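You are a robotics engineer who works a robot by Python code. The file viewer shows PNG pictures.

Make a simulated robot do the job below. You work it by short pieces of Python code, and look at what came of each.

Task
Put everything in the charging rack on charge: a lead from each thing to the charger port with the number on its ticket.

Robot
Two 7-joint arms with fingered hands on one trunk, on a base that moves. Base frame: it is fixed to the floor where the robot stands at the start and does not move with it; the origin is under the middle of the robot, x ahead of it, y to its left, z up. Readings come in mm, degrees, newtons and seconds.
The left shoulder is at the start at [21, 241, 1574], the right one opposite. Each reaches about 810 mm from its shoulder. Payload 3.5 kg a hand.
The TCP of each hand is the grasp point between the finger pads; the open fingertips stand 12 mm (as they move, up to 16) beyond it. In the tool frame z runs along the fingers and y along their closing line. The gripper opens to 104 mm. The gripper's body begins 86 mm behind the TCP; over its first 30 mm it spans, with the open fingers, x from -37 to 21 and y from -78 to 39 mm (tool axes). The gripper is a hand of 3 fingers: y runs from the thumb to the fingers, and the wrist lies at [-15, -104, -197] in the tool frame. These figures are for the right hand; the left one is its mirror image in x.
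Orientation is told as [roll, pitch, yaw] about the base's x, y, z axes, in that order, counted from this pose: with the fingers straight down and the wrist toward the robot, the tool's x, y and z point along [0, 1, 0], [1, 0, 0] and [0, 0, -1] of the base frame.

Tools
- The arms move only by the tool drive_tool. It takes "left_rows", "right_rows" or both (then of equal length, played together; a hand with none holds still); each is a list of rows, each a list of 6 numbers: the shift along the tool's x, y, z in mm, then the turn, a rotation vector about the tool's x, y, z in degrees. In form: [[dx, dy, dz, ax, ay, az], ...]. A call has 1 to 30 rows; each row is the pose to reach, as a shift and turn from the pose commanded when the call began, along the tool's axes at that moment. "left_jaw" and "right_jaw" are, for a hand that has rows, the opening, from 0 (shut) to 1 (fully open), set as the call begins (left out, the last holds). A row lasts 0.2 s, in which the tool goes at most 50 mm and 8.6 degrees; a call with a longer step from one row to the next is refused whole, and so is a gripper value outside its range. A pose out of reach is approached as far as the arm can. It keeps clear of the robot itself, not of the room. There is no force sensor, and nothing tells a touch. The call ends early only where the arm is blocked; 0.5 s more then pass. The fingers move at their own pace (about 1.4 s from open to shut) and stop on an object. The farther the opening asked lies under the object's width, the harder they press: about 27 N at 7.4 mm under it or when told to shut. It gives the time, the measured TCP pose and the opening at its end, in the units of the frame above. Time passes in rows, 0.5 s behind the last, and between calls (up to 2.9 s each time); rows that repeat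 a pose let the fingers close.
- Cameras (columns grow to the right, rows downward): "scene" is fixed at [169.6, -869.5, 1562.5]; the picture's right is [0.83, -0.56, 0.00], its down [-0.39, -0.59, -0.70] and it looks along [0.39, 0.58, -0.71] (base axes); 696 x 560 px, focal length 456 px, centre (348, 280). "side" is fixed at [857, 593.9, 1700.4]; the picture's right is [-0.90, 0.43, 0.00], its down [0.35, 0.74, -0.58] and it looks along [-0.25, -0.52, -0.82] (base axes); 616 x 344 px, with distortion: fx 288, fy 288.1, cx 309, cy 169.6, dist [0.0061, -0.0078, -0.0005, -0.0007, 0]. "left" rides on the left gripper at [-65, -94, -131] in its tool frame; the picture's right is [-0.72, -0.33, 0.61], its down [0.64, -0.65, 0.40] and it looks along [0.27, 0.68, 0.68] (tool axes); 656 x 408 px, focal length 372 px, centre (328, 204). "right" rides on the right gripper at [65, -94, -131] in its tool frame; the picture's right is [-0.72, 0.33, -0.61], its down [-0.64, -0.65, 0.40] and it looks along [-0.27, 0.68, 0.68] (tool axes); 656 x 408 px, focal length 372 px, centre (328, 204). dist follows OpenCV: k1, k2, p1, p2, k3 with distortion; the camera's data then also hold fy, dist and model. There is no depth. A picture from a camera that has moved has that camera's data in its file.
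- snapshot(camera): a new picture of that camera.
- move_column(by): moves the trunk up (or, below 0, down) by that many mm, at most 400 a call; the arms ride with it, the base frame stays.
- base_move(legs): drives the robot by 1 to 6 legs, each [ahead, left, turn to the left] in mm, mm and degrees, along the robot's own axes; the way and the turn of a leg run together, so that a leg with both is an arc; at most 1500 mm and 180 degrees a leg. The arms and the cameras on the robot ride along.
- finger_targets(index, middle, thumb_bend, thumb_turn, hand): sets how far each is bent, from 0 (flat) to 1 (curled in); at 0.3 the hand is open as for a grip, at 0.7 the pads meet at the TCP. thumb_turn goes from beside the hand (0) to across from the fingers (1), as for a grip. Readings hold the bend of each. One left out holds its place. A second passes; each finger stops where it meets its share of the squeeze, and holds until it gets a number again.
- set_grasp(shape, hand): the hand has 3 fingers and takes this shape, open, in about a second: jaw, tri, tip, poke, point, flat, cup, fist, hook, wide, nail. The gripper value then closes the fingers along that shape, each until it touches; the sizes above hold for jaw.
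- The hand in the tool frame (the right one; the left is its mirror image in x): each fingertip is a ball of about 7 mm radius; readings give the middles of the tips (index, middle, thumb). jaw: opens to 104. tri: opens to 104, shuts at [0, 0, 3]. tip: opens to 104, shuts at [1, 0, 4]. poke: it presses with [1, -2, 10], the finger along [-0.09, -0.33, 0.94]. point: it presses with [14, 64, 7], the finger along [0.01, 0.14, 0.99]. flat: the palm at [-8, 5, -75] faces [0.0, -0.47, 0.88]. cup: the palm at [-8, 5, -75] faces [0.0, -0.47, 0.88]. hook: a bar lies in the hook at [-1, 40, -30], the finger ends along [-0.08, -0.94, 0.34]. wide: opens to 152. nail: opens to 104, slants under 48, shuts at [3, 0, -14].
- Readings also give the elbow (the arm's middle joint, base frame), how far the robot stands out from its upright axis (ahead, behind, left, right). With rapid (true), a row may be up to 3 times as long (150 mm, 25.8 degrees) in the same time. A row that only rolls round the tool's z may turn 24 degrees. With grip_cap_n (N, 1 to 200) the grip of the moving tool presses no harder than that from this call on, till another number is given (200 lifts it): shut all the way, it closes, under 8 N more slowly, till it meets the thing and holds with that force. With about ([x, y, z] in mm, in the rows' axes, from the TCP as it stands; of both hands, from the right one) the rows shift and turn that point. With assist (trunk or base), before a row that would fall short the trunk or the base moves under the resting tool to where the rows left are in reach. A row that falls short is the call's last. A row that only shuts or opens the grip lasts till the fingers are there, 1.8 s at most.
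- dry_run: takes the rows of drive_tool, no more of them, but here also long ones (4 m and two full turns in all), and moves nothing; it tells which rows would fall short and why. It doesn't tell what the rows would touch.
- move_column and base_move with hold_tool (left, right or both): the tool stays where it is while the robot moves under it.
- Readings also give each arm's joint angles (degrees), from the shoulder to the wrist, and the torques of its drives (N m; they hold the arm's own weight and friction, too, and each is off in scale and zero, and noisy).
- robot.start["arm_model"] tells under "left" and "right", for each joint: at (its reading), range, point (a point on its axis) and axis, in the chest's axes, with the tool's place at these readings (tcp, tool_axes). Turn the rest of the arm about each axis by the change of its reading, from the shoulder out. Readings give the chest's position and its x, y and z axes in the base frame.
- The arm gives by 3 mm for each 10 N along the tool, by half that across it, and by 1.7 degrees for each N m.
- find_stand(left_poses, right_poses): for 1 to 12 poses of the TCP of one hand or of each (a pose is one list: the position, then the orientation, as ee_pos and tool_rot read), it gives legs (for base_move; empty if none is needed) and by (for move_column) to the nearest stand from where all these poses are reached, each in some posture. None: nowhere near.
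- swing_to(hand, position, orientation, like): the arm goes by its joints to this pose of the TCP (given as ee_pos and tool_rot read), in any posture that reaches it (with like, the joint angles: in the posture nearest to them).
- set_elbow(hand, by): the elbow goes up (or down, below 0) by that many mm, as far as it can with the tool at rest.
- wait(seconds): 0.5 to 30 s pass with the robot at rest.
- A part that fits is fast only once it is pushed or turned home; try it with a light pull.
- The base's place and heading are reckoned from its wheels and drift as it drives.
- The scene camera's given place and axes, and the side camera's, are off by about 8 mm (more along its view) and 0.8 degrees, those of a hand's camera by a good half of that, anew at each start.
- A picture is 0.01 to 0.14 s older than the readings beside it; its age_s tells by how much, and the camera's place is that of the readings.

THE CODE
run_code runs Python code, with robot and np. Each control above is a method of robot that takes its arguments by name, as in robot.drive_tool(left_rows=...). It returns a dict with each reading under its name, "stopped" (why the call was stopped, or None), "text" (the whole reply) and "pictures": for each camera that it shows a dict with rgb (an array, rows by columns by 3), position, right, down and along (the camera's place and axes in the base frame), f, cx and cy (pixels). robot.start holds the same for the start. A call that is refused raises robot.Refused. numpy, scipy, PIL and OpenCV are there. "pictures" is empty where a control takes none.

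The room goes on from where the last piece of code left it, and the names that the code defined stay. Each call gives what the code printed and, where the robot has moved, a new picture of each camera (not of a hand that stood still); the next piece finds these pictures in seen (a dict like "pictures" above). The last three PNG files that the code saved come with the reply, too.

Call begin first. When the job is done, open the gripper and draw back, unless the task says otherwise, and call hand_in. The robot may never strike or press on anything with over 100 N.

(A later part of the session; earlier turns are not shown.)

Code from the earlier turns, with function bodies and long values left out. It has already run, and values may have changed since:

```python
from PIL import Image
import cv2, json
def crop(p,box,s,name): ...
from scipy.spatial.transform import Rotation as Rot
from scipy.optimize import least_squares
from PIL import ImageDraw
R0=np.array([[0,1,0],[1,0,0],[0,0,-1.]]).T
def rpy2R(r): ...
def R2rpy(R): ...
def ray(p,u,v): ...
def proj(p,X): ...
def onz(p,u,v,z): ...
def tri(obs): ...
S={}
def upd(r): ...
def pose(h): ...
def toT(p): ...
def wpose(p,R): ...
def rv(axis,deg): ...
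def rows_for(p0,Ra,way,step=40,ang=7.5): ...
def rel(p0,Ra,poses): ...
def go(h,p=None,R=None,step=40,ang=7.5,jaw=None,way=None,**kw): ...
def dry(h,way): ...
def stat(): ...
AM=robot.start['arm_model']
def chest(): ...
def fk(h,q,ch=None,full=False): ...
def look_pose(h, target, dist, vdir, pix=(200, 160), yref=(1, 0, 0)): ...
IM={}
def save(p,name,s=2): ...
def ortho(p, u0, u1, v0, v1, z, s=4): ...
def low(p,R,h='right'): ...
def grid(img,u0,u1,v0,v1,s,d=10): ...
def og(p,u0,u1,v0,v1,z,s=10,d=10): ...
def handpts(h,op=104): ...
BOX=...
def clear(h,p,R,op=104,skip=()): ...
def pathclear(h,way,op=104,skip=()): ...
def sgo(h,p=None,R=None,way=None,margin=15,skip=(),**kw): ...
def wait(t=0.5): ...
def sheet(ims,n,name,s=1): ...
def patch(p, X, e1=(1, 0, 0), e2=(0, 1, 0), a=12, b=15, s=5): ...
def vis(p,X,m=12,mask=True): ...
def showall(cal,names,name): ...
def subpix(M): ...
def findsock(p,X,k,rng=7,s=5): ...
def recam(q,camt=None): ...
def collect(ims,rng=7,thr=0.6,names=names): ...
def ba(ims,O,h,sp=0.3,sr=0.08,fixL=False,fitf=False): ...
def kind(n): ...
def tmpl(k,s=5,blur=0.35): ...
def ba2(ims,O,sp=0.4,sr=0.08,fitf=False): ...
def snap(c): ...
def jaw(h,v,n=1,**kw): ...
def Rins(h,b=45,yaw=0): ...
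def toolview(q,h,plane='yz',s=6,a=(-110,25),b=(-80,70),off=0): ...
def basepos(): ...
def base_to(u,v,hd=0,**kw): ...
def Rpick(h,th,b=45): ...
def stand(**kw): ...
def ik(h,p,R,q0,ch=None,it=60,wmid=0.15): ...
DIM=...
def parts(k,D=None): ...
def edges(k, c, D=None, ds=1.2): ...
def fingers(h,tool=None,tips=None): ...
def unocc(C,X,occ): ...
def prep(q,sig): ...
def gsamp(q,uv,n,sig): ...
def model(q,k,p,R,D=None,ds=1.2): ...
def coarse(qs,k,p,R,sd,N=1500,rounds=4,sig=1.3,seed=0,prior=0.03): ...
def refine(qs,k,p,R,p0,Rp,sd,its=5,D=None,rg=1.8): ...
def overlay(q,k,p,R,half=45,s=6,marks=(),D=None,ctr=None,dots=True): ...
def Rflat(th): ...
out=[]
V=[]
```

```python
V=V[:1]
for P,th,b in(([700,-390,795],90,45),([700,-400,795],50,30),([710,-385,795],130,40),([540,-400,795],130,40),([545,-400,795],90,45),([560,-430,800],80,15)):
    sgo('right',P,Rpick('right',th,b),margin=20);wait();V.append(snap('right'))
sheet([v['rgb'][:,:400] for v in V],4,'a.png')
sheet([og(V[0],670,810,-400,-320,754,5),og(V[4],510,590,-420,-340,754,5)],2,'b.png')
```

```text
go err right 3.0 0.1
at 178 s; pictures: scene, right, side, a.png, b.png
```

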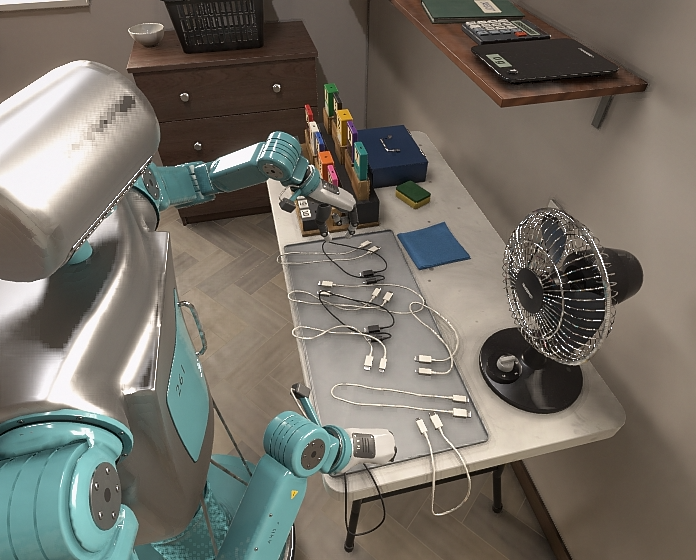

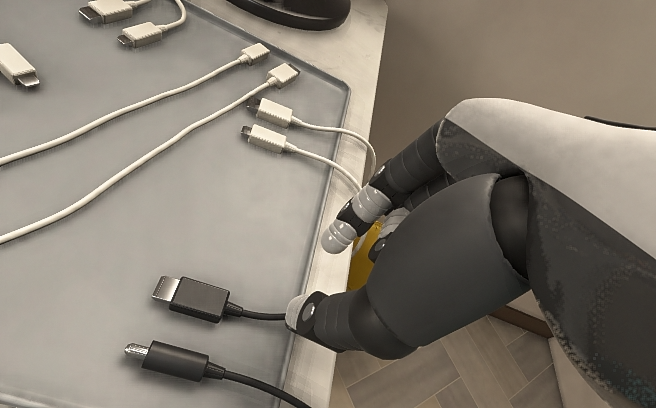

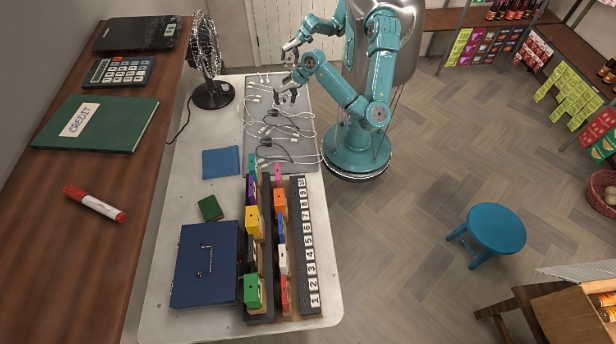

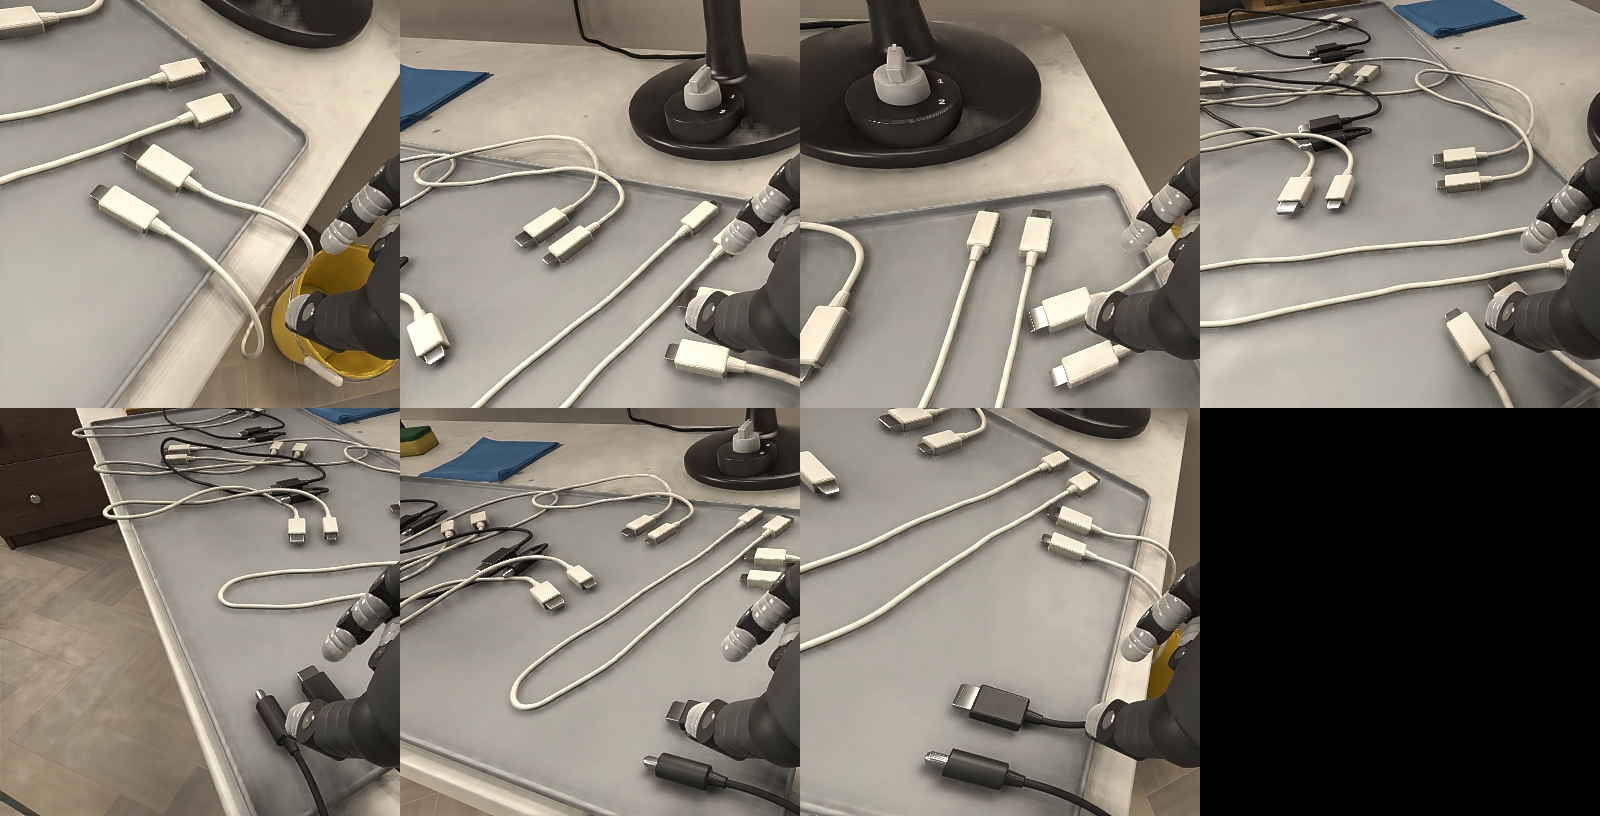

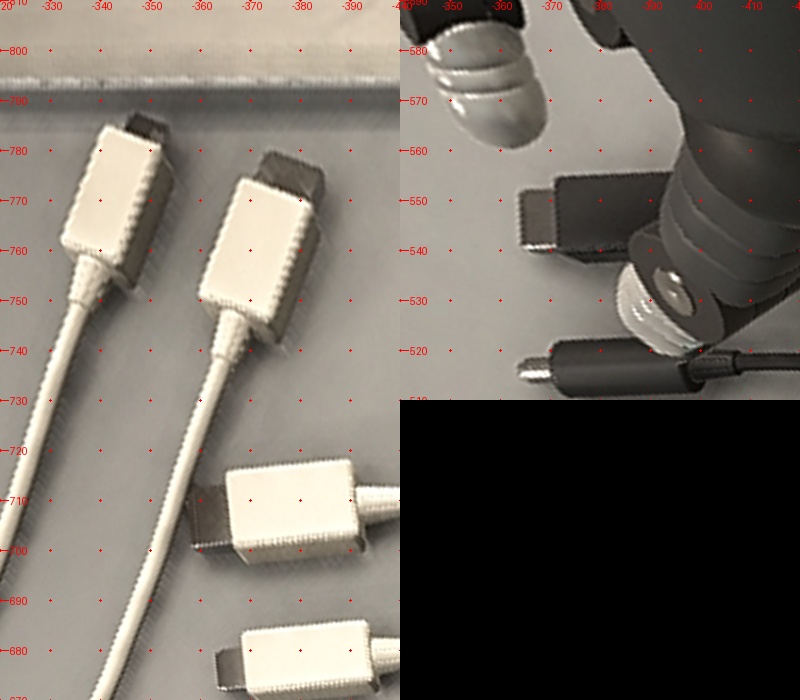

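```python
def setocc(q,other=None):
    cs,rs=fingers(q['hand'],q['tool'],q.get('tips'))
    if other is not None: cs=np.r_[cs,other[0]];rs=np.r_[rs,other[1]]
    q['occ']=(cs,rs);return q
for v in V: setocc(v)
KEYS=['hl','hw','hn','tl','tw','tn']
def basis(k,X,I,D):
    B=np.zeros((len(X),3,6));h=I==0;t=I==1;s=I==2;sg=np.sign(X)
    B[h,0,0]=(sg[:,0]*(abs(X[:,0])>D['hl']-1.2))[h];B[t,0,0]=1;B[s,0,0]=-1
    B[t,0,3]=(X[:,0]>D['hl']+D['tl']-1.2)[t]
    if k=='R':
        rr=X[:,1:]/np.linalg.norm(X[:,1:],axis=1)[:,None];B[h,1:,1]=rr[h];B[t,1:,4]=rr[t]
    else:
        B[h,1,1]=(sg[:,1]*(abs(X[:,1])>D['hw']-1.2))[h];B[h,2,2]=(sg[:,2]*(abs(X[:,2])>D['hn']-1.2))[h]
        B[t,1,4]=(sg[:,1]*(abs(X[:,1])>D['tw']-.7))[t];B[t,2,5]=(sg[:,2]*(abs(X[:,2])>D['tn']-1.0))[t]
    return B
def measure(q,k,p,R,D=None,rg=1.8):
    ss=np.arange(-rg,rg+.01,.15);X,n,W,I,_=model(q,k,p,R,D)
    uv=proj(q,p+X@R.T);t=np.c_[n[:,1],-n[:,0]]
    g=sum(gsamp(q,uv[:,None]+ss[None,:,None]*n[:,None]+o*t[:,None],n[:,None],0.5) for o in(-1,0,1))/3
    j=np.argmax(g*np.exp(-.5*(ss/(rg*1.2))**2),1);j=np.array([max(0,a-3)+np.argmax(r[max(0,a-3):a+4]) for a,r in zip(j,g)])
    gm=g[np.arange(len(j)),j];good=(j>0)&(j<len(ss)-1)&(gm>2.5)
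    return X[good],n[good],(uv+ss[j][:,None]*n)[good],(W*np.sqrt(np.minimum(gm,20)/20))[good],I[good]
def fitdims(k,groups):
    D=dict(DIM[k]);G=[]
    for qs,p0,th in groups:
        p,R,_=coarse(qs,k,np.array(p0,float),Rflat(th),[3,3,1.5,0,0,3],N=3000,rounds=5)
        G.append([qs,p,R,[coarse([q],k,p,R,[.5,.5,.3,0,0,0],N=300,rounds=3,sig=0.8)[0]-p for q in qs]])
    for it in range(8):
        ob=[[measure(q,k,p+o,R,D) for q,o in zip(qs,os_)] for qs,p,R,os_ in G];Bs=[[basis(k,m[0],m[4],D) for m in o] for o in ob]
        def un(x):
            i=6;out=[]
            for qs,p,R,os_ in G:
                out.append((p+x[i:i+3],Rot.from_rotvec(np.radians(x[i+3:i+6]*[.1,.1,1])).as_matrix()@R,[o+x[i+6+3*j:i+9+3*j] for j,o in enumerate(os_)]));i+=6+3*len(qs)
            return out
        def res(x):
            r=[x[:6]/1.0]
            for (p,R,os_),g,o,B in zip(un(x),G,ob,Bs):
                for q,oo,(X,n,e,w,I),b in zip(g[0],os_,o,B): r+= [((proj(q,p+oo+(X+b@x[:6])@R.T)-e)*n).sum(1)*w/.8,oo/.5]
                r.append(R[:2,2]/0.01)
            return np.concatenate(r)
        x=least_squares(res,np.zeros(6+sum(6+3*len(g[0]) for g in G)),loss='soft_l1').x
        for g,u in zip(G,un(x)): g[1:]=u
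        for kk,d in zip(KEYS,x[:6]): D[kk]+=d
        if k=='R': D['hn']=D['hw'];D['tn']=D['tw']
    print(k,{a:round(float(b),2) for a,b in D.items()},[g[1] for g in G])
    return D,[overlay(q,k,p+o,R,half=48,s=4,D=D) for qs,p,R,os_ in G for q,o in zip(qs,os_)]
DA,o1=fitdims('A',[([V[0],V[2],V[6]],[707,-380,750],93),([V[5],V[6],V[4]],[548,-385,750],92),([IM['b1'],IM['a2'],IM['a0']],[623.6,-212.7,750],-116)])
DC,o2=fitdims('C',[([V[0],V[1],V[2],V[3]],[677,-382,750],93),([IM['b1'],IM['a2'],IM['a0']],[652,-225.6,750],-116)])
DR,o3=fitdims('R',[([V[4],V[5],V[6]],[517,-385,752],92)])
sheet(o1[:2]+o1[3:5]+o1[6:7]+o2[:5]+o3[1:],4,'a.png')
```

```text
A {'hl': 12.57, 'hw': 7.83, 'hn': 4.53, 'tl': 9.22, 'tw': 5.83, 'tn': 2.09} [array([ 710.5, -377.2,  747.9]), array([ 549.4, -382.6,  748.1]), array([ 623.9, -212.8,  750.2])]
C {'hl': 12.25, 'hw': 6.19, 'hn': 4.42, 'tl': 6.39, 'tw': 4.16, 'tn': -4.79} [array([ 681.2, -379.5,  746.2]), array([ 651.1, -225.6,  751.6])]
R {'hl': 12.86, 'hw': 5.89, 'hn': 5.89, 'tl': 8.86, 'tw': 2.61, 'tn': 2.61} [array([ 518.3, -383.9,  750.1])]
at 178 s; pictures: a.png
```

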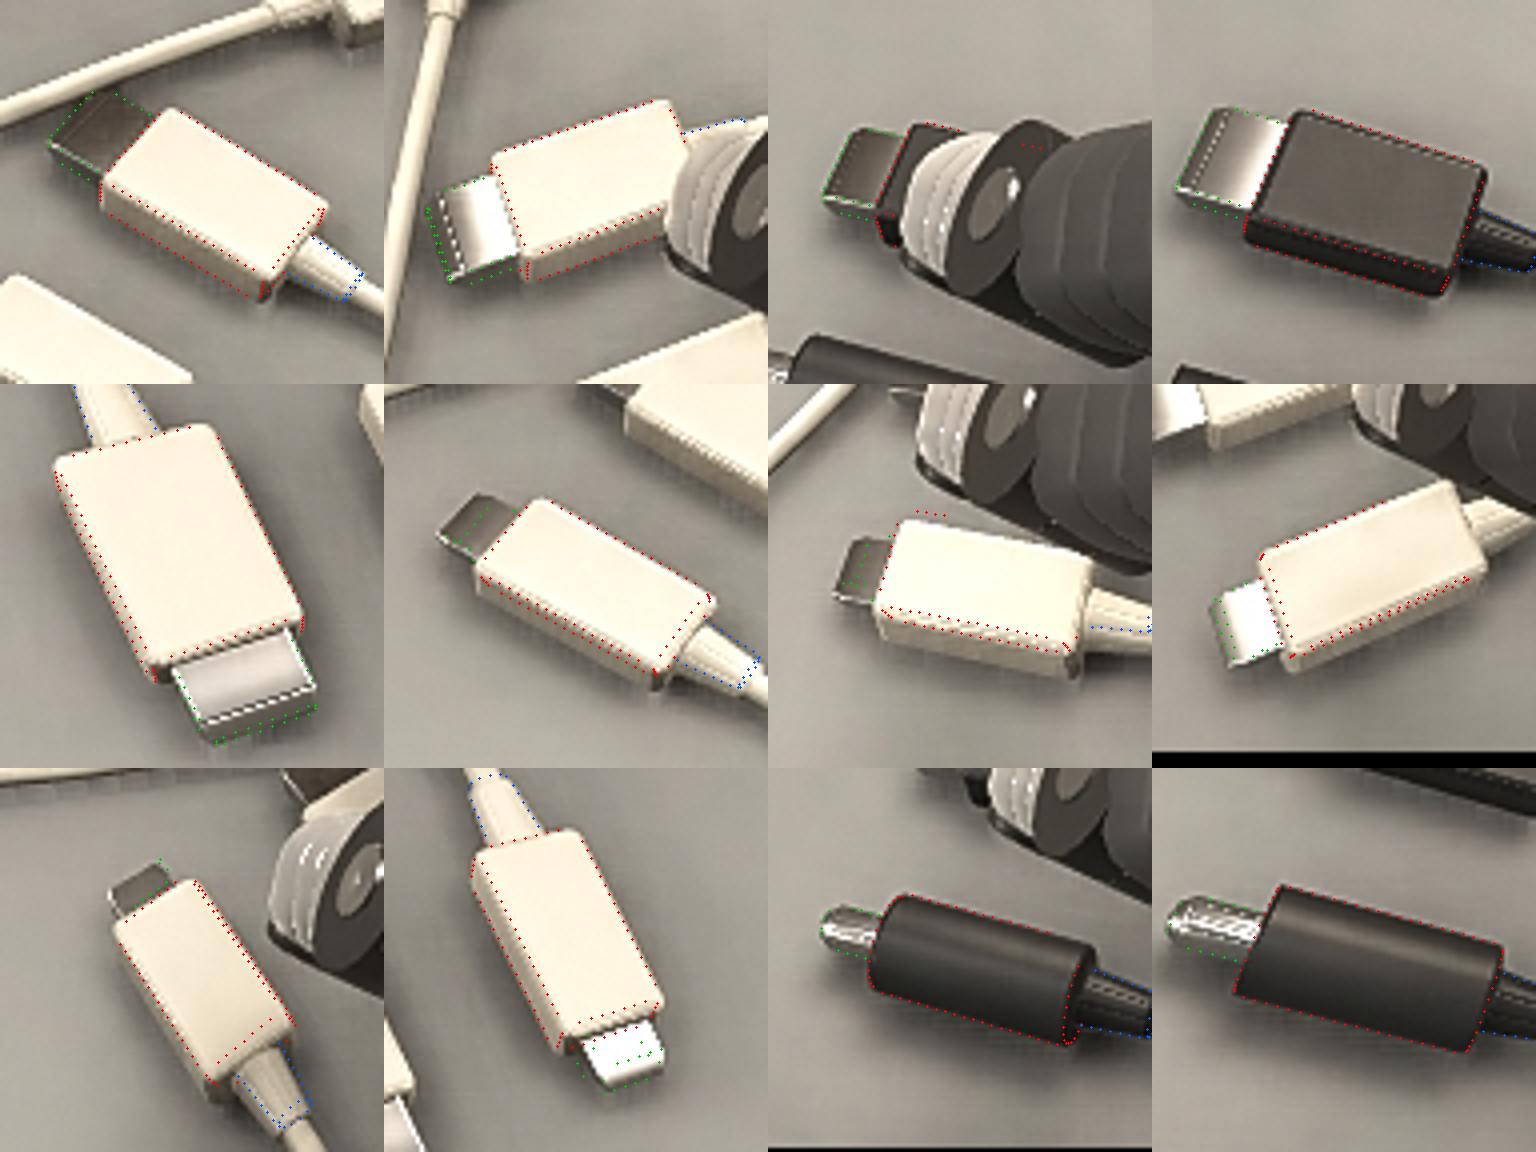

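```python
DIM['A']=dict(hl=12.7,hw=7.9,hn=4.5,tl=9.2,tw=5.9,tn=2.2);DIM['R']=dict(hl=12.9,hw=5.9,hn=5.9,tl=8.9,tw=2.65,tn=2.65)
DIM['C']=dict(hl=12.7,hw=6,hn=4.4,tl=7,tw=4.1,tn=1.25)
_b=basis
def basis(k,X,I,D):
    B=_b(k,X,I,D);B[:,:,5]=0;return B
DC,o2=fitdims('C',[([V[0],V[1],V[2],V[3]],[679.5,-379,748],92),([V[0],V[1],V[2]],[774,-340,748],-20),([IM['b1']],[652,-225.6,750],-114)])
sheet(o2,4,'a.png')
```

```text
C {'hl': 12.63, 'hw': 6.29, 'hn': 4.84, 'tl': 6.38, 'tw': 3.92, 'tn': 1.25} [array([ 680.2, -379.7,  746. ]), array([ 777.4, -339.2,  742.9]), array([ 652.8, -224.8,  746.5])]
at 178 s; pictures: a.png
```

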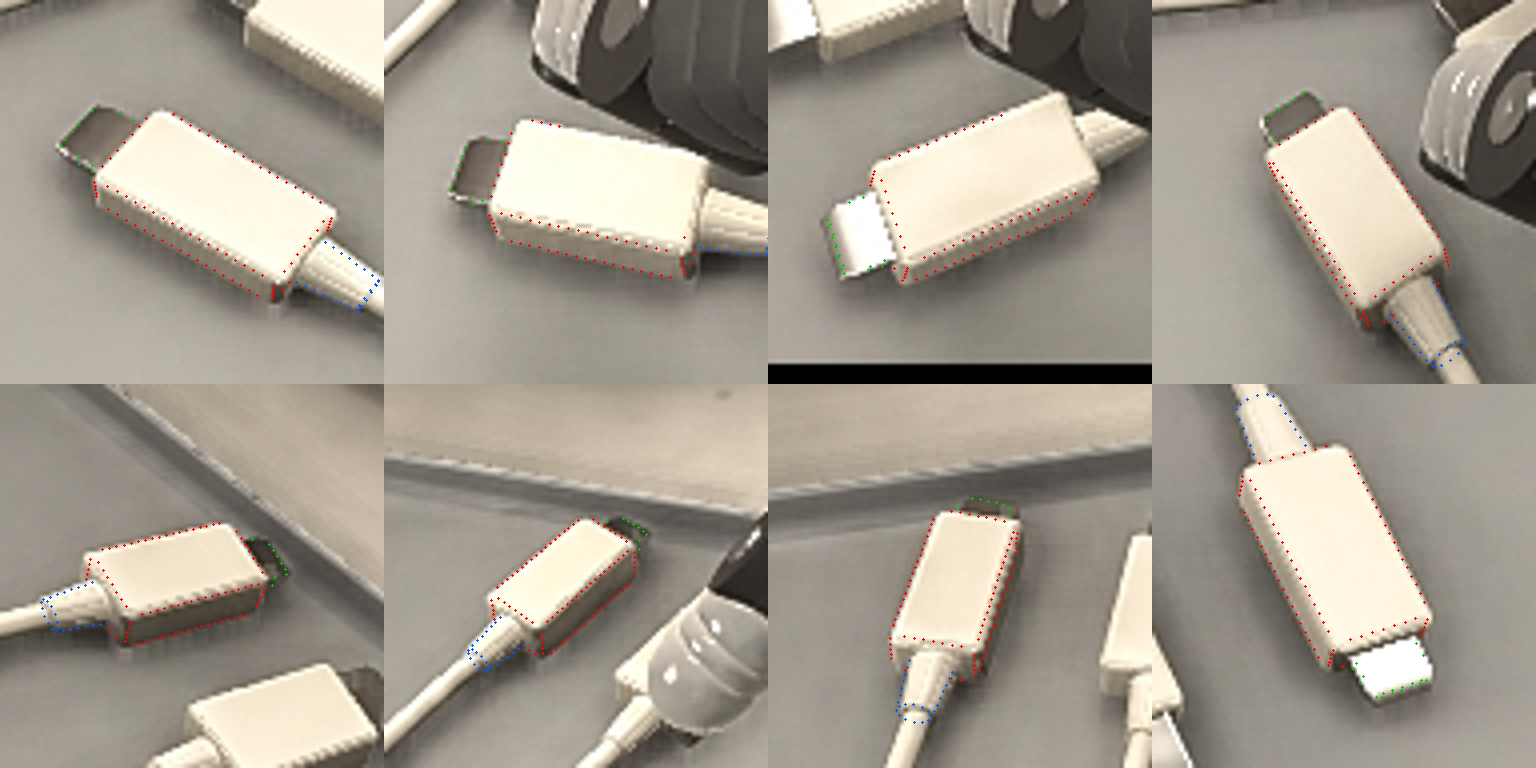

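```python
DIM['C']=dict(hl=12.7,hw=6,hn=4.5,tl=7,tw=4.1,tn=1.25)
def flatfit(q,k,u,v,th,z0,sd=(3,3,4),N=1500):
    p0=np.array([u,v,z0+DIM[k]['hn']]);Rp=Rflat(th)
    p,R,s_=coarse([q],k,p0,Rp,[sd[0],sd[1],0,0,0,sd[2]],N=N,rounds=5)
    p,R,inf=refine([q],k,p,R,p0,Rp,[8,8,.01,.01,.01,15],its=3)
    return p,R,s_,inf
def yawof(R): return float(np.degrees(np.arctan2(R[1,0],R[0,0])))
z0=743.5
print(onz(V[1],146,222,752),onz(V[1],172,240,752),onz(V[5],145,187,752),onz(V[5],180,168,752),onz(V[0],211,110,752))
PL=[('A',710.5,-377.2,93),('C',679.5,-379,92),('A',549.4,-382.6,92),('R',518.3,-383.9,92),('C',773,-342,-20),('A',763,-371,-20)]
a=onz(V[1],146,222,751);b=onz(V[1],172,240,751);c=onz(V[5],145,187,751);d=onz(V[5],180,168,751)
PL+=[('A',a[0],a[1],160),('C',b[0],b[1],160),('A',c[0],c[1],-116),('C',d[0],d[1],-114)]
OB=[]
for j,(k,u,v,th) in enumerate(PL):
    for i,q in enumerate(V):
        X=np.array([u,v,748])
        if not vis(q,X,20,False) or unocc(q['position'],X[None],q['occ'])[0]==False or np.linalg.norm(X-q['position'])>330: continue
        p,R,s_,inf=flatfit(q,k,u,v,th,z0)
        if s_>3.3: OB.append((j,i,proj(q,p)));print(j,k,i,p,round(yawof(R),1),round(s_,2),inf['rms'])
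def res(x):
    z=x[0];P=x[1:21].reshape(10,2);D=x[21:].reshape(7,3)
    return np.r_[np.concatenate([(proj(V[i],np.r_[P[j],z+DIM[PL[j][0]]['hn']]+D[i])-uv)/.4 for j,i,uv in OB]),D.ravel()/.5]
r=least_squares(res,np.r_[z0,np.array([p[1:3] for p in PL]).ravel(),np.zeros(21)],loss='soft_l1');print(r.x[0],np.sqrt(np.linalg.pinv(r.jac.T@r.jac)[0,0]),r.x[21:].reshape(7,3),np.sqrt((r.fun**2).mean()))
```

```text
[ 737.7 -237.4  752. ] [ 727.9 -267.2  752. ] [ 614.9 -218.8  752. ] [ 643.9 -231.7  752. ] [ 760.2 -371.7  752. ]
0 A 0 [ 710.5 -377.4  748. ] 95.9 4.3 0.37
0 A 2 [ 710.3 -378.1  748. ] 95.4 4.11 0.19
0 A 5 [ 711.3 -378.9  748. ] 96.8 4.62 0.39
0 A 6 [ 711.  -377.6  748. ] 96.8 4.1 0.35
1 C 0 [ 679.5 -380.6  748. ] 95.3 4.51 0.52
1 C 1 [ 679.3 -381.1  748. ] 94.2 4.23 0.44
1 C 2 [ 680.6 -380.1  748. ] 99.7 4.19 0.7
1 C 3 [ 680.7 -379.   748. ] 95.4 4.84 0.54
1 C 5 [ 680.  -382.2  748. ] 94.6 4.96 0.42
1 C 6 [ 680.3 -380.6  748. ] 95.3 4.31 0.43
2 A 4 [ 548.3 -382.4  748. ] 91.3 4.94 0.35
2 A 6 [ 549.8 -382.4  748. ] 92.4 4.45 0.41
3 R 4 [ 517.5 -383.2  749.4] 92.0 4.59 0.22
3 R 5 [ 518.7 -385.   749.4] 92.1 4.26 0.24
3 R 6 [ 518.8 -383.7  749.4] 92.1 4.51 0.28
4 C 0 [ 773.  -341.1  748. ] -20.6 4.3 0.49
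4 C 1 [ 773.  -341.8  748. ] -21.4 4.44 0.39
4 C 2 [ 773.  -339.5  748. ] -19.7 4.45 0.72
4 C 3 [ 771.7 -339.2  748. ] -21.4 4.48 0.17
5 A 0 [ 761.8 -370.3  748. ] -20.6 4.57 0.25
5 A 2 [ 761.5 -369.1  748. ] -20.6 4.93 0.54
6 A 1 [ 738.3 -236.   748. ] 160.2 4.54 0.35
6 A 3 [ 738.8 -234.   748. ] 161.0 4.57 0.28
7 C 1 [ 727.9 -265.4  748. ] 160.2 4.56 0.43
7 C 2 [ 727.4 -263.6  748. ] 160.8 3.76 0.48
7 C 3 [ 728.4 -263.4  748. ] 159.7 4.78 0.42
8 A 3 [ 619.2 -211.9  748. ] -117.1 4.03 0.32
9 C 1 [ 646.4 -227.1  748. ] -116.9 4.6 0.66
9 C 3 [ 647.2 -225.4  748. ] -117.2 4.67 0.4
743.3848099851721 0.7238269628506145 [[-0.2 -0.1  0.1]
 [-0.1 -0.7 -0.1]
 [-0.2  0.7  0.2]
 [ 0.6  1.5 -0.3]
 [-0.9  0.2 -0. ]
 [ 0.3 -1.4  0.1]
 [ 0.4 -0.1  0.1]] 1.3551962628720808
at 178 s; pictures: none, as the robot has not moved
```

```python
ZT=743.4
GP={'right':np.array([0.5,0,3.5]),'left':np.array([-0.5,0,3.5])}
def rstep(h,d,n=1,R=None,**kw):
    # shift by world vector d (and turn to R) relative to the commanded pose
    p0,Ra=pose(h);R=Ra if R is None else R;w=Rot.from_matrix(Ra.T@R).as_rotvec()
    rows=[[float(x) for x in list(Ra.T@np.array(d,float)*i/n)+list(np.degrees(w)*i/n)] for i in range(1,n+1)]
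    return upd(robot.drive_tool(**{h+'_rows':rows},**kw))
def tvec(th): return np.array([np.cos(np.radians(th)),np.sin(np.radians(th)),0])
def hoverlook(h,k,u,v,th,b=45,back=32,up=28,sd=(4,4,5)):
    R=Rpick(h,th,b);P=np.array([u,v,ZT+7])-R@GP[h]-back*tvec(th)+[0,0,up]
    sgo(h,P,R,margin=8);wait();q=setocc(snap(h))
    p,Rp,s_,inf=flatfit(q,k,u,v,th,ZT,sd,N=3000);print('plug',p,round(yawof(Rp),1),round(s_,2),inf['rms'],inf['n'])
    return q,p,Rp
jaw('right',0.22);print(S['right_opening'],S['right_fingertips'])
q1,p,Rp=hoverlook('right','A',710.7,-378,95.8);o=[overlay(q1,'A',p,Rp,60,5)]
q2,p,Rp=hoverlook('right','A',p[0],p[1],yawof(Rp),back=8,up=14,sd=(1,1,1));o.append(overlay(q2,'A',p,Rp,60,5))
print(S['right_opening'],S['right_fingertips']);sheet(o,2,'a.png')
```

```text
23.7 [[0.5, 19.0, 3.8], [-9.8, -4.2, -47.5], [0.2, -18.6, 3.5]]
go err right 3.1 0.2
plug [ 711.1 -377.   747.9] 95.5 4.27 0.39 91
Traceback (most recent call last):
  File "code31", line 17, in <module>
    q2,p,Rp=hoverlook('right','A',p[0],p[1],yawof(Rp),back=8,up=14,sd=(1,1,1));o.append(overlay(q2,'A',p,Rp,60,5))
            ~~~~~~~~~^^^^^^^^^^^^^^^^^^^^^^^^^^^^^^^^^^^^^^^^^^^^^^^^^^^^^^^^^
  File "code31", line 12, in hoverlook
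    sgo(h,P,R,margin=8);wait();q=setocc(snap(h))
    ~~~^^^^^^^^^^^^^^^^
  File "code14", line 8, in sgo
    if c[0]<margin: raise Exception(f'path not clear {c}')
                    ^^^^^^^^^^^^^^^^^^^^^^^^^^^^^^^^^^^^^^
Exception: path not clear (4.7, 'table')
at 181 s; pictures: scene, right, side
```

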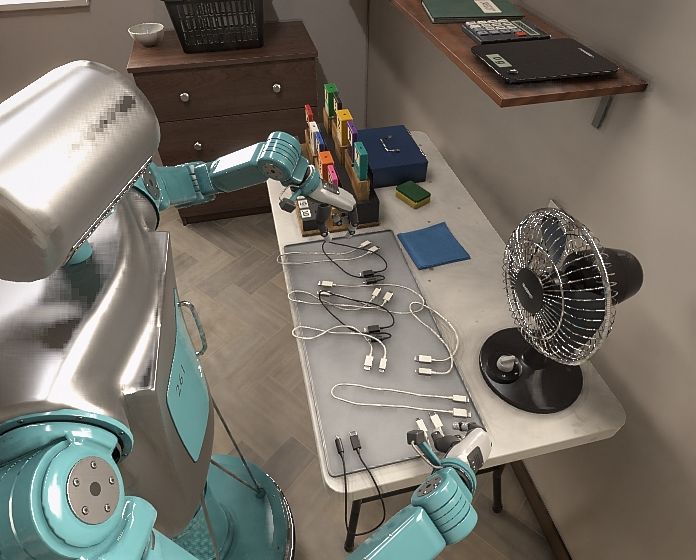

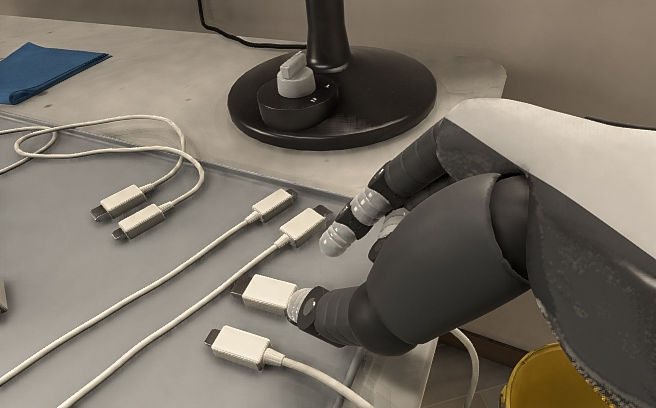

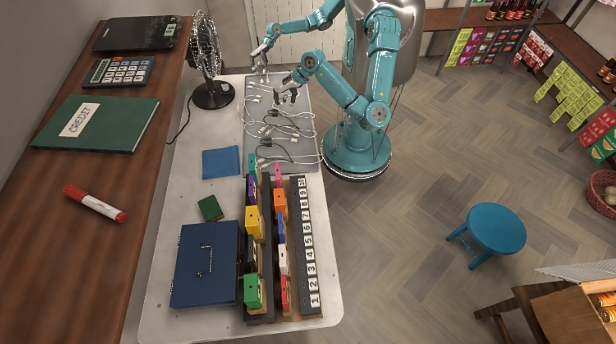

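```python
def hoverlook(h,k,u,v,th,b=45,back=32,up=28,sd=(4,4,5)):
    R=Rpick(h,th,b);P=np.array([u,v,ZT+7])-R@GP[h]-back*tvec(th)+[0,0,up]
    sgo(h,P,R,margin=8,skip=('table',),step=30);wait();q=setocc(snap(h))
    p,Rp,s_,inf=flatfit(q,k,u,v,th,ZT,sd,N=3000);print('plug',p,round(yawof(Rp),1),round(s_,2),inf['rms'],inf['n'])
    return q,p,Rp
o=[overlay(q1,'A',p,Rp,60,5)]
q2,p,Rp=hoverlook('right','A',p[0],p[1],yawof(Rp),back=12,up=14,sd=(1,1,1));o.append(overlay(q2,'A',p,Rp,60,5))
h='right';R=Rpick(h,yawof(Rp));pc,Rc=pose(h);tgt=np.array([p[0],p[1],ZT+7])-R@GP[h]
rstep(h,tgt+[0,0,13]-pc,2,R);rstep(h,[0,0,-11],3);print(pose(h)[0]-tgt,S['right_fingertips'])
q3=setocc(snap(h));o.append(overlay(q3,'A',p,Rp,60,5));sheet(o,3,'a.png')
```

```text
plug [ 711.6 -376.1  747.9] 96.0 4.52 0.43 77
[ 1.3 -0.   1.4] [[1.4, 18.0, 4.7], [-9.8, -4.2, -47.5], [1.3, -19.1, 2.9]]
at 184 s; pictures: scene, right, side, a.png
```

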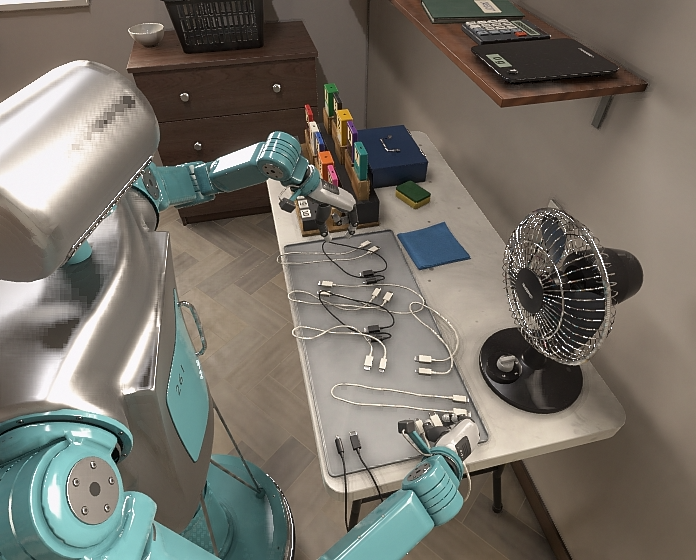

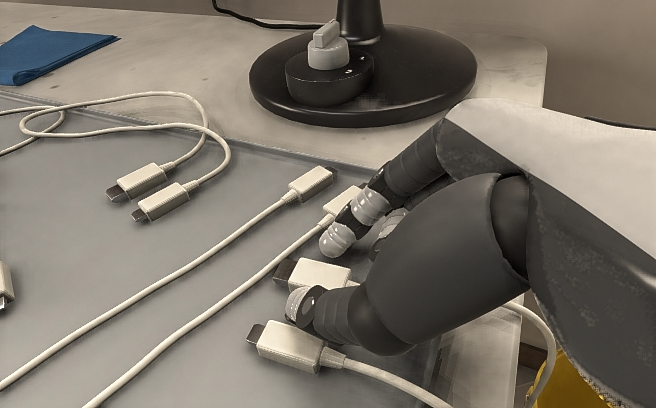

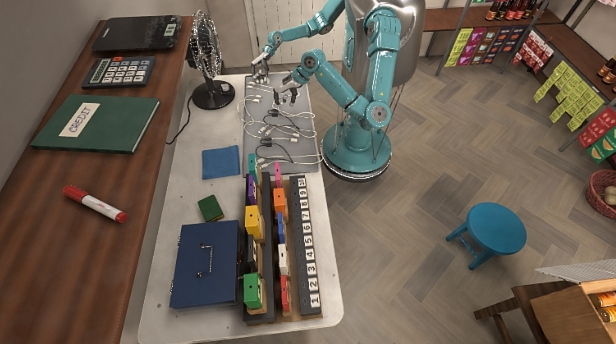

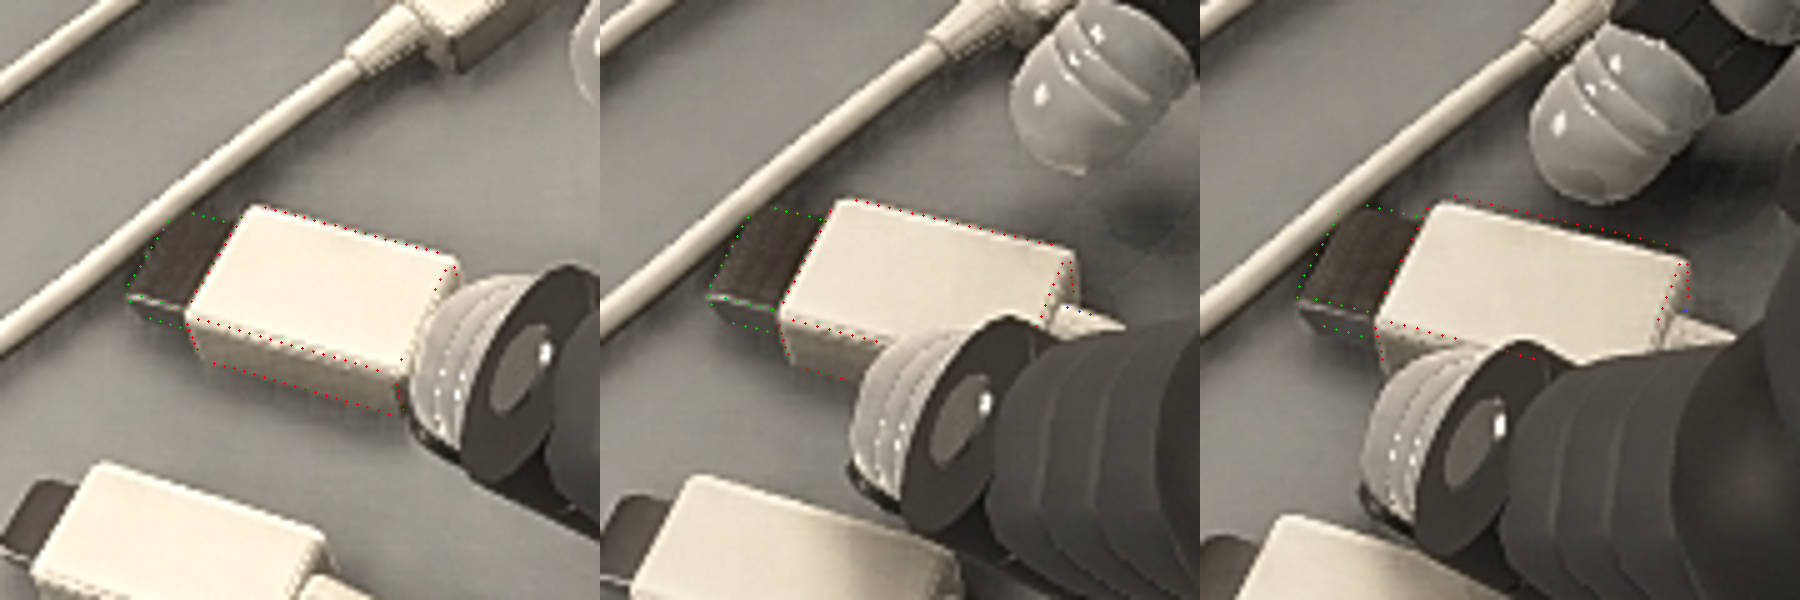

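```python
def shift(a,b,box,m=5):
    x0,y0,x1,y1=box;A=a['rgb'].astype(np.float32).mean(2);B=b['rgb'].astype(np.float32).mean(2)
    x,y,s_=subpix(cv2.matchTemplate(B[y0-m:y1+m,x0-m:x1+m],A[y0:y1,x0:x1],cv2.TM_CCOEFF_NORMED));return np.round([x-m,y-m,s_],2)
qa=q3
with np.printoptions(precision=2):
  for i in range(4):
    rstep(h,[0,0,-1]);qb=setocc(snap(h));pp,RR,s_,inf=flatfit(qb,'A',p[0],p[1],yawof(Rp),ZT,(1,1,1))
    print(pose(h)[0]-tgt,'idx',shift(q3,qb,(326,226,350,250)),'th',shift(q3,qb,(292,292,322,320)),'plug',shift(q3,qb,(275,255,310,285),10),pp)
```

```text
[1.57 0.33 1.58] idx [0.62 1.12 0.93] th [0.03 0.91 0.98] plug [0.11 1.11 0.99] [ 710.66 -376.48  747.9 ]
[1.57 0.33 1.68] idx [1.1  0.96 0.98] th [0.18 1.26 0.97] plug [0.27 1.38 0.98] [ 710.62 -376.54  747.9 ]
[ 1.3  -0.95  3.58] idx [0.55 1.25 0.91] th [-0.04  0.81  0.98] plug [-0.37  1.62  0.98] [ 711.27 -376.7   747.9 ]
[ 1.3  -0.95  3.68] idx [0.17 0.29 0.93] th [-0.09  0.59  0.97] plug [-0.41  1.79  0.98] [ 711.12 -376.6   747.9 ]
at 186 s; pictures: scene, side
```

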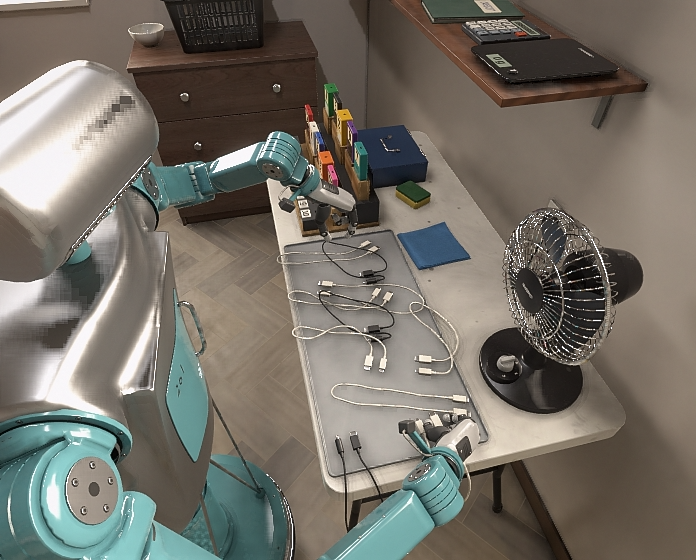

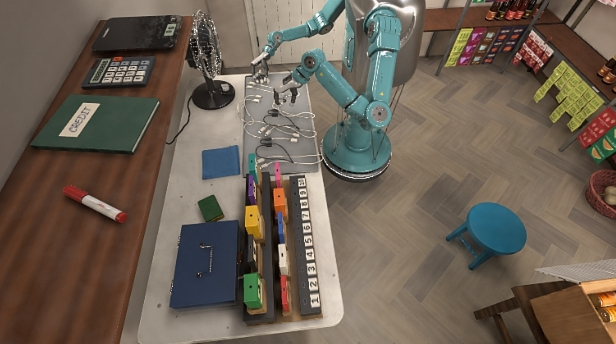

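```python
def camshift(q,P0,R0_):
    # position of the plug in the tool frame, tilt and height of the camera taken from the reading
    pp,RR,s_,inf=flatfit(q,'A',P0[0],P0[1],yawof(R0_),ZT,(1,1,1));return proj(q,pp)
print(S['right_joint torques'])
with np.printoptions(precision=2):
  for dz in(1,1,1,1,2,2,2,-2,-2,-1,-1,-1,-1,-1):
    rstep(h,[0,0,dz]);qb=setocc(snap(h))
    print(dz,pose(h)[0]-tgt,'idx',shift(q3,qb,(326,226,350,250))[:2],'th',shift(q3,qb,(292,292,322,320))[:2],'far',shift(q3,qb,(105,160,185,225),16),S['right_joint torques'],S['right_joint angles'][:4])
```

```text
[4.63, 2.97, 0.71, 0.56, -1.06, -0.59, -0.38]
1 [ 1.47 -0.56  3.78] idx [1.09 0.39] th [0.08 2.94] far [-0.09  3.04  0.99] [4.36, 3.65, 0.99, 0.76, -1.15, -0.72, -0.37] [32.4, 18.3, -30.7, 81.0]
1 [ 1.16 -0.57  3.98] idx [1.53 0.41] th [1.01 1.09] far [1.03 2.27 0.97] [5.01, 2.88, 1.18, 0.85, -1.19, -0.26, -0.33] [32.5, 18.4, -30.7, 81.1]
1 [ 0.75 -0.62  2.48] idx [0.91 0.99] th [1.89 2.62] far [0.95 2.77 0.97] [5.78, 4.25, 2.34, 1.04, -0.97, -0.21, -0.39] [32.4, 18.3, -30.7, 81.3]
1 [ 0.72 -0.84  2.58] idx [0.97 0.73] th [1.94 0.96] far [0.8  2.81 0.98] [6.01, 3.81, 2.06, 1.04, -1.07, -0.2, -0.34] [32.5, 18.4, -30.6, 81.2]
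2 [1.66 0.36 3.08] idx [0.95 0.33] th [2.97 1.26] far [1.61 2.98 0.98] [6.32, 2.73, 2.78, 2.25, -0.84, 0.32, -0.2] [32.5, 18.3, -30.7, 81.4]
2 [ 1.13 -0.8   5.48] idx [0.94 0.26] th [5 5] far [1.46 3.87 0.96] [6.44, 3.08, 3.3, 2.71, -0.12, 0.68, -0.15] [32.5, 18.4, -30.6, 81.8]
2 [ 1.27 -2.03  5.98] idx [0.96 0.3 ] th [4.06 3.46] far [1.04 3.04 0.99] [7.67, 1.12, 3.72, 3.57, 0.44, 1.04, -0.03] [32.4, 18.6, -30.6, 82.0]
-2 [ 1.55 -1.07  2.78] idx [0.97 0.29] th [2.02 2.13] far [0.21 2.17 0.98] [7.5, 0.95, 3.56, 3.61, 0.54, 1.04, -0.01] [32.4, 18.5, -30.6, 81.8]
-2 [ 0.01 -2.07  3.28] idx [0.97 0.26] th [0.83 0.68] far [-0.96  0.99  1.  ] [7.36, 0.96, 2.55, 3.01, 0.31, 0.6, -0.08] [32.4, 18.5, -30.6, 81.5]
-1 [ 0.24 -1.56  3.18] idx [0.99 0.29] th [0.27 1.39] far [-0.79  1.08  0.99] [7.32, 1.0, 2.72, 3.03, 0.12, 0.48, -0.04] [32.5, 18.4, -30.7, 81.4]
-1 [ 1.17 -1.74  3.08] idx [0.97 0.32] th [0.08 0.38] far [-0.64  1.3   0.97] [7.11, 1.14, 2.04, 2.41, -0.02, 0.42, -0.08] [32.6, 18.3, -30.7, 81.2]
-1 [ 1.04 -1.69  2.98] idx [0.97 0.33] th [-0.07  0.76] far [-0.33  1.14  0.97] [5.51, 2.31, 1.97, 2.23, -0.2, 0.1, -0.2] [32.5, 18.3, -30.7, 81.2]
-1 [ 0.9  -1.31  2.68] idx [0.92 0.23] th [0.07 2.89] far [-0.82  1.85  0.97] [4.9, 2.75, 1.44, 1.86, -0.5, -0.25, -0.28] [32.4, 18.3, -30.7, 81.1]
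-1 [ 1.47 -1.42  1.28] idx [-2  5] th [ 1 -5] far [-1.83 -0.02  0.99] [5.52, 2.38, 1.17, 1.69, -0.43, -0.56, -0.18] [32.3, 18.3, -30.7, 80.9]
at 194 s; pictures: scene, side
```

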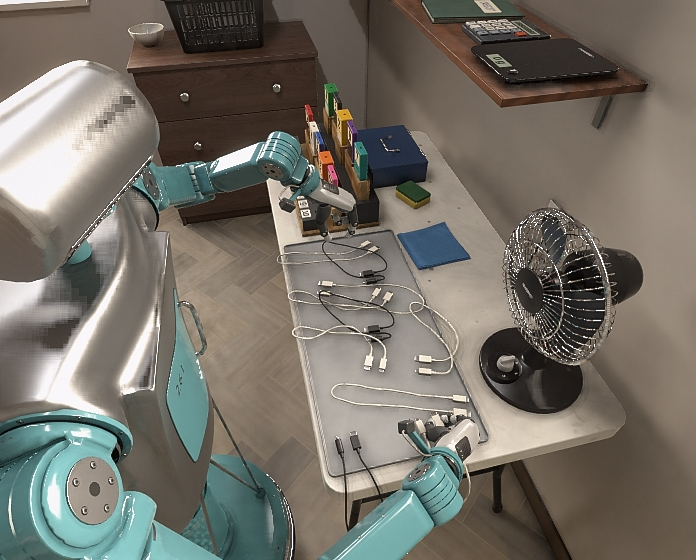

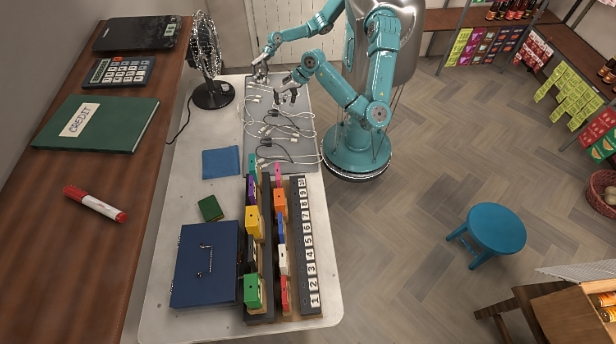

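```python
qa=snap('right');print(S['right_fingertips'])
rstep(h,[0,0,12],2);qb=setocc(snap('right'));print(S['right_joint torques'],pose(h)[0]-tgt)
sheet([crop(qa,(230,200,400,390),4,'a.png'),crop(qb,(230,200,400,390),4,'a.png')],2,'a.png')
for k,u,v in(('A',711,-377),('C',680,-380)):
    pp,RR,s_,inf=flatfit(qb,k,u,v,95,ZT);print(pp,yawof(RR),s_)
```

```text
[[1.5, 13.5, 2.9], [-8.5, -2.9, -54.0], [2.3, -13.5, 1.8]]
[8.03, 1.69, 3.47, 3.6, 0.45, 0.9, 0.02] [0.6 0.6 8.6]
[ 711.3 -376.9  747.9] 95.65602019438606 4.883038527846421
[ 677.  -380.6  747.9] 95.1662558036248 3.925982154482143
at 194 s; pictures: scene, right, side, a.png
```

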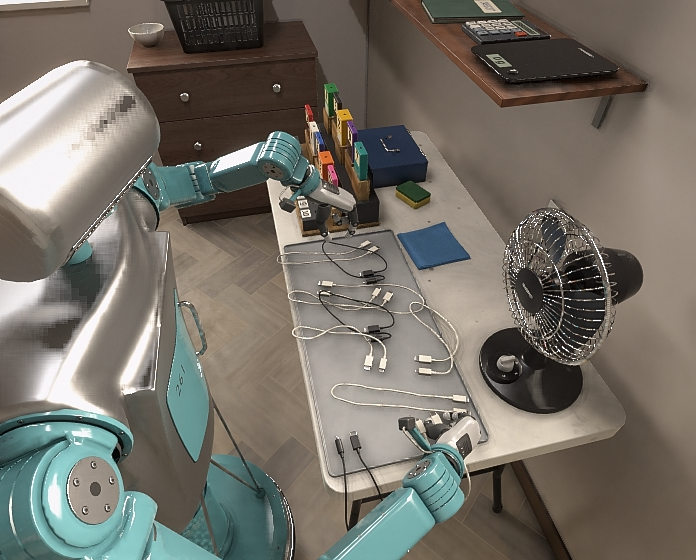

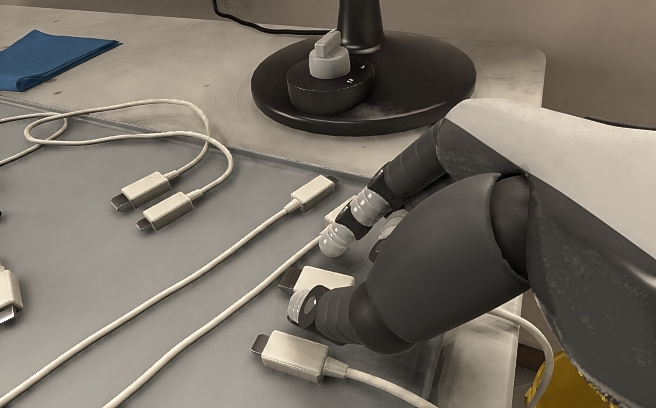

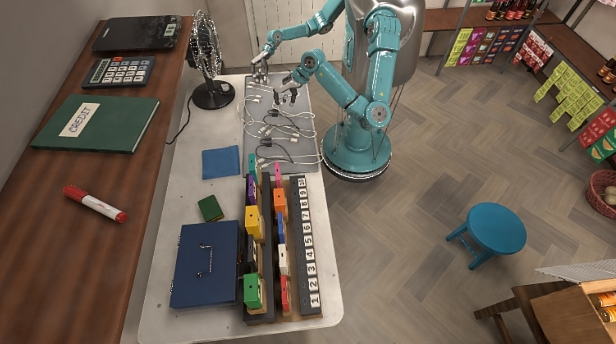

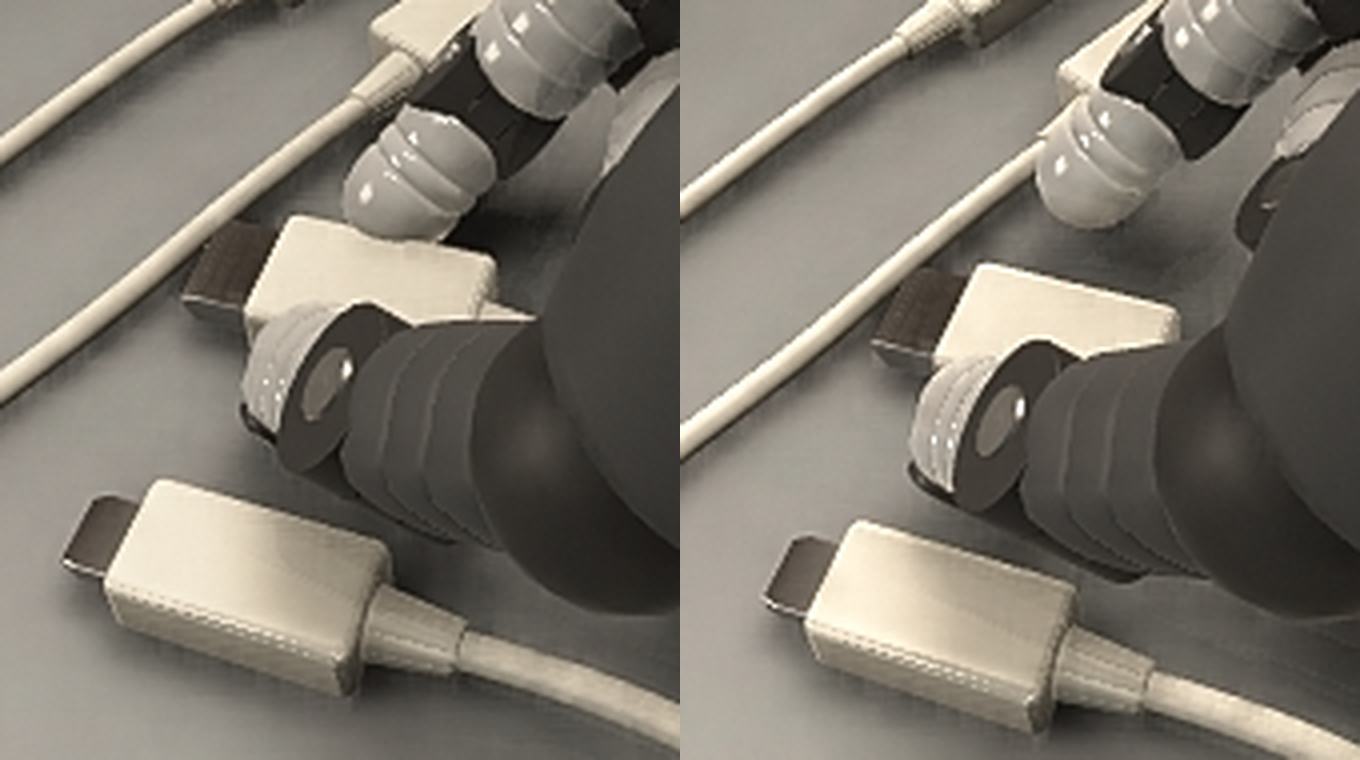

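```python
def tau(h): return np.array(S[h+'_joint torques'])
TSD=np.array([0.6,0.7,0.35,0.3,0.1,0.1,0.05])
def force(h,t0,t1=None,pt=None):
    # force of the surroundings on the hand (table frame), from the change in drive torques
    p,R,pts,ax=fk(h,S[h+'_joint angles'],None,True)
    if pt is not None: p=p+R@pt
    J=np.cross(ax,p-pts)/1000;d=(tau(h) if t1 is None else t1)-t0
    return -np.linalg.lstsq(J/TSD[:,None],d/TSD,rcond=None)[0]
print(S['right_opening'],S['right_fingertips'])
jaw(h,0.3);jaw(h,0.215);print(S['right_opening'],S['right_fingertips'])
rstep(h,tgt+[0,0,6]-pose(h)[0],1);t0=tau(h);q4=snap(h)
with np.printoptions(precision=1):
  for i in range(9):
    rstep(h,[0,0,-1]);F=force(h,t0);qb=snap(h);print(pose(h)[0]-tgt,F,S['right_fingertips'],shift(q4,qb,(326,226,350,250))[:2],shift(q4,qb,(292,292,322,320))[:2],shift(q4,qb,(105,160,185,225),16)[:2])
    if F[2]>3.5: break
crop(qb,(230,200,400,390),4,'a.png')
```

```text
19.8 [[0.2, 19.2, 4.5], [-8.9, -4.3, -47.3], [-0.7, -19.0, 3.1]]
22.2 [[1.6, 16.4, 2.4], [-8.9, -4.3, -47.3], [-0.2, -14.7, 2.4]]
[-0.8 -1.1  6.3] [-0.6 -0.7  0.4] [[0.7, 18.0, 4.3], [-9.1, -3.6, -47.3], [0.2, -18.8, 2.6]] [ 0.1 -0. ] [-0.   0.1] [-1.6 -2. ]
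[-0.9 -2.   4.6] [-1.  -1.6  1.4] [[0.7, 18.0, 4.3], [-9.1, -3.6, -47.3], [0.2, -18.8, 2.6]] [0.1 0. ] [-0.  0.] [-2.4 -3.1]
[ 1.1 -1.3  5.3] [-0.6 -0.4  0.5] [[0.7, 18.0, 4.3], [-9.1, -3.6, -47.3], [0.2, -18.8, 2.6]] [ 0.1 -0. ] [-0.  0.] [-4.1 -3.1]
[ 2.2 -2.2  3.7] [1.  1.  0.3] [[0.7, 18.0, 4.3], [-9.1, -3.6, -47.3], [0.2, -18.8, 2.6]] [0.1 0. ] [-0.9 -0. ] [-4.8 -4. ]
[ 2.2 -2.6  3.2] [ 0.6 -0.3  2. ] [[0.7, 18.0, 4.3], [-9.1, -3.6, -47.3], [2.2, -19.7, 3.1]] [0.1 0.1] [-1.  -1.8] [-5.3 -4.9]
[ 2.2 -2.3  3.4] [1.2 0.2 4.1] [[0.7, 18.0, 4.3], [-9.1, -3.6, -47.3], [2.2, -19.7, 3.1]] [ 0.3 -0.1] [-2.  -1.3] [-5.8 -5. ]
at 200 s; pictures: scene, right, side, a.png
```

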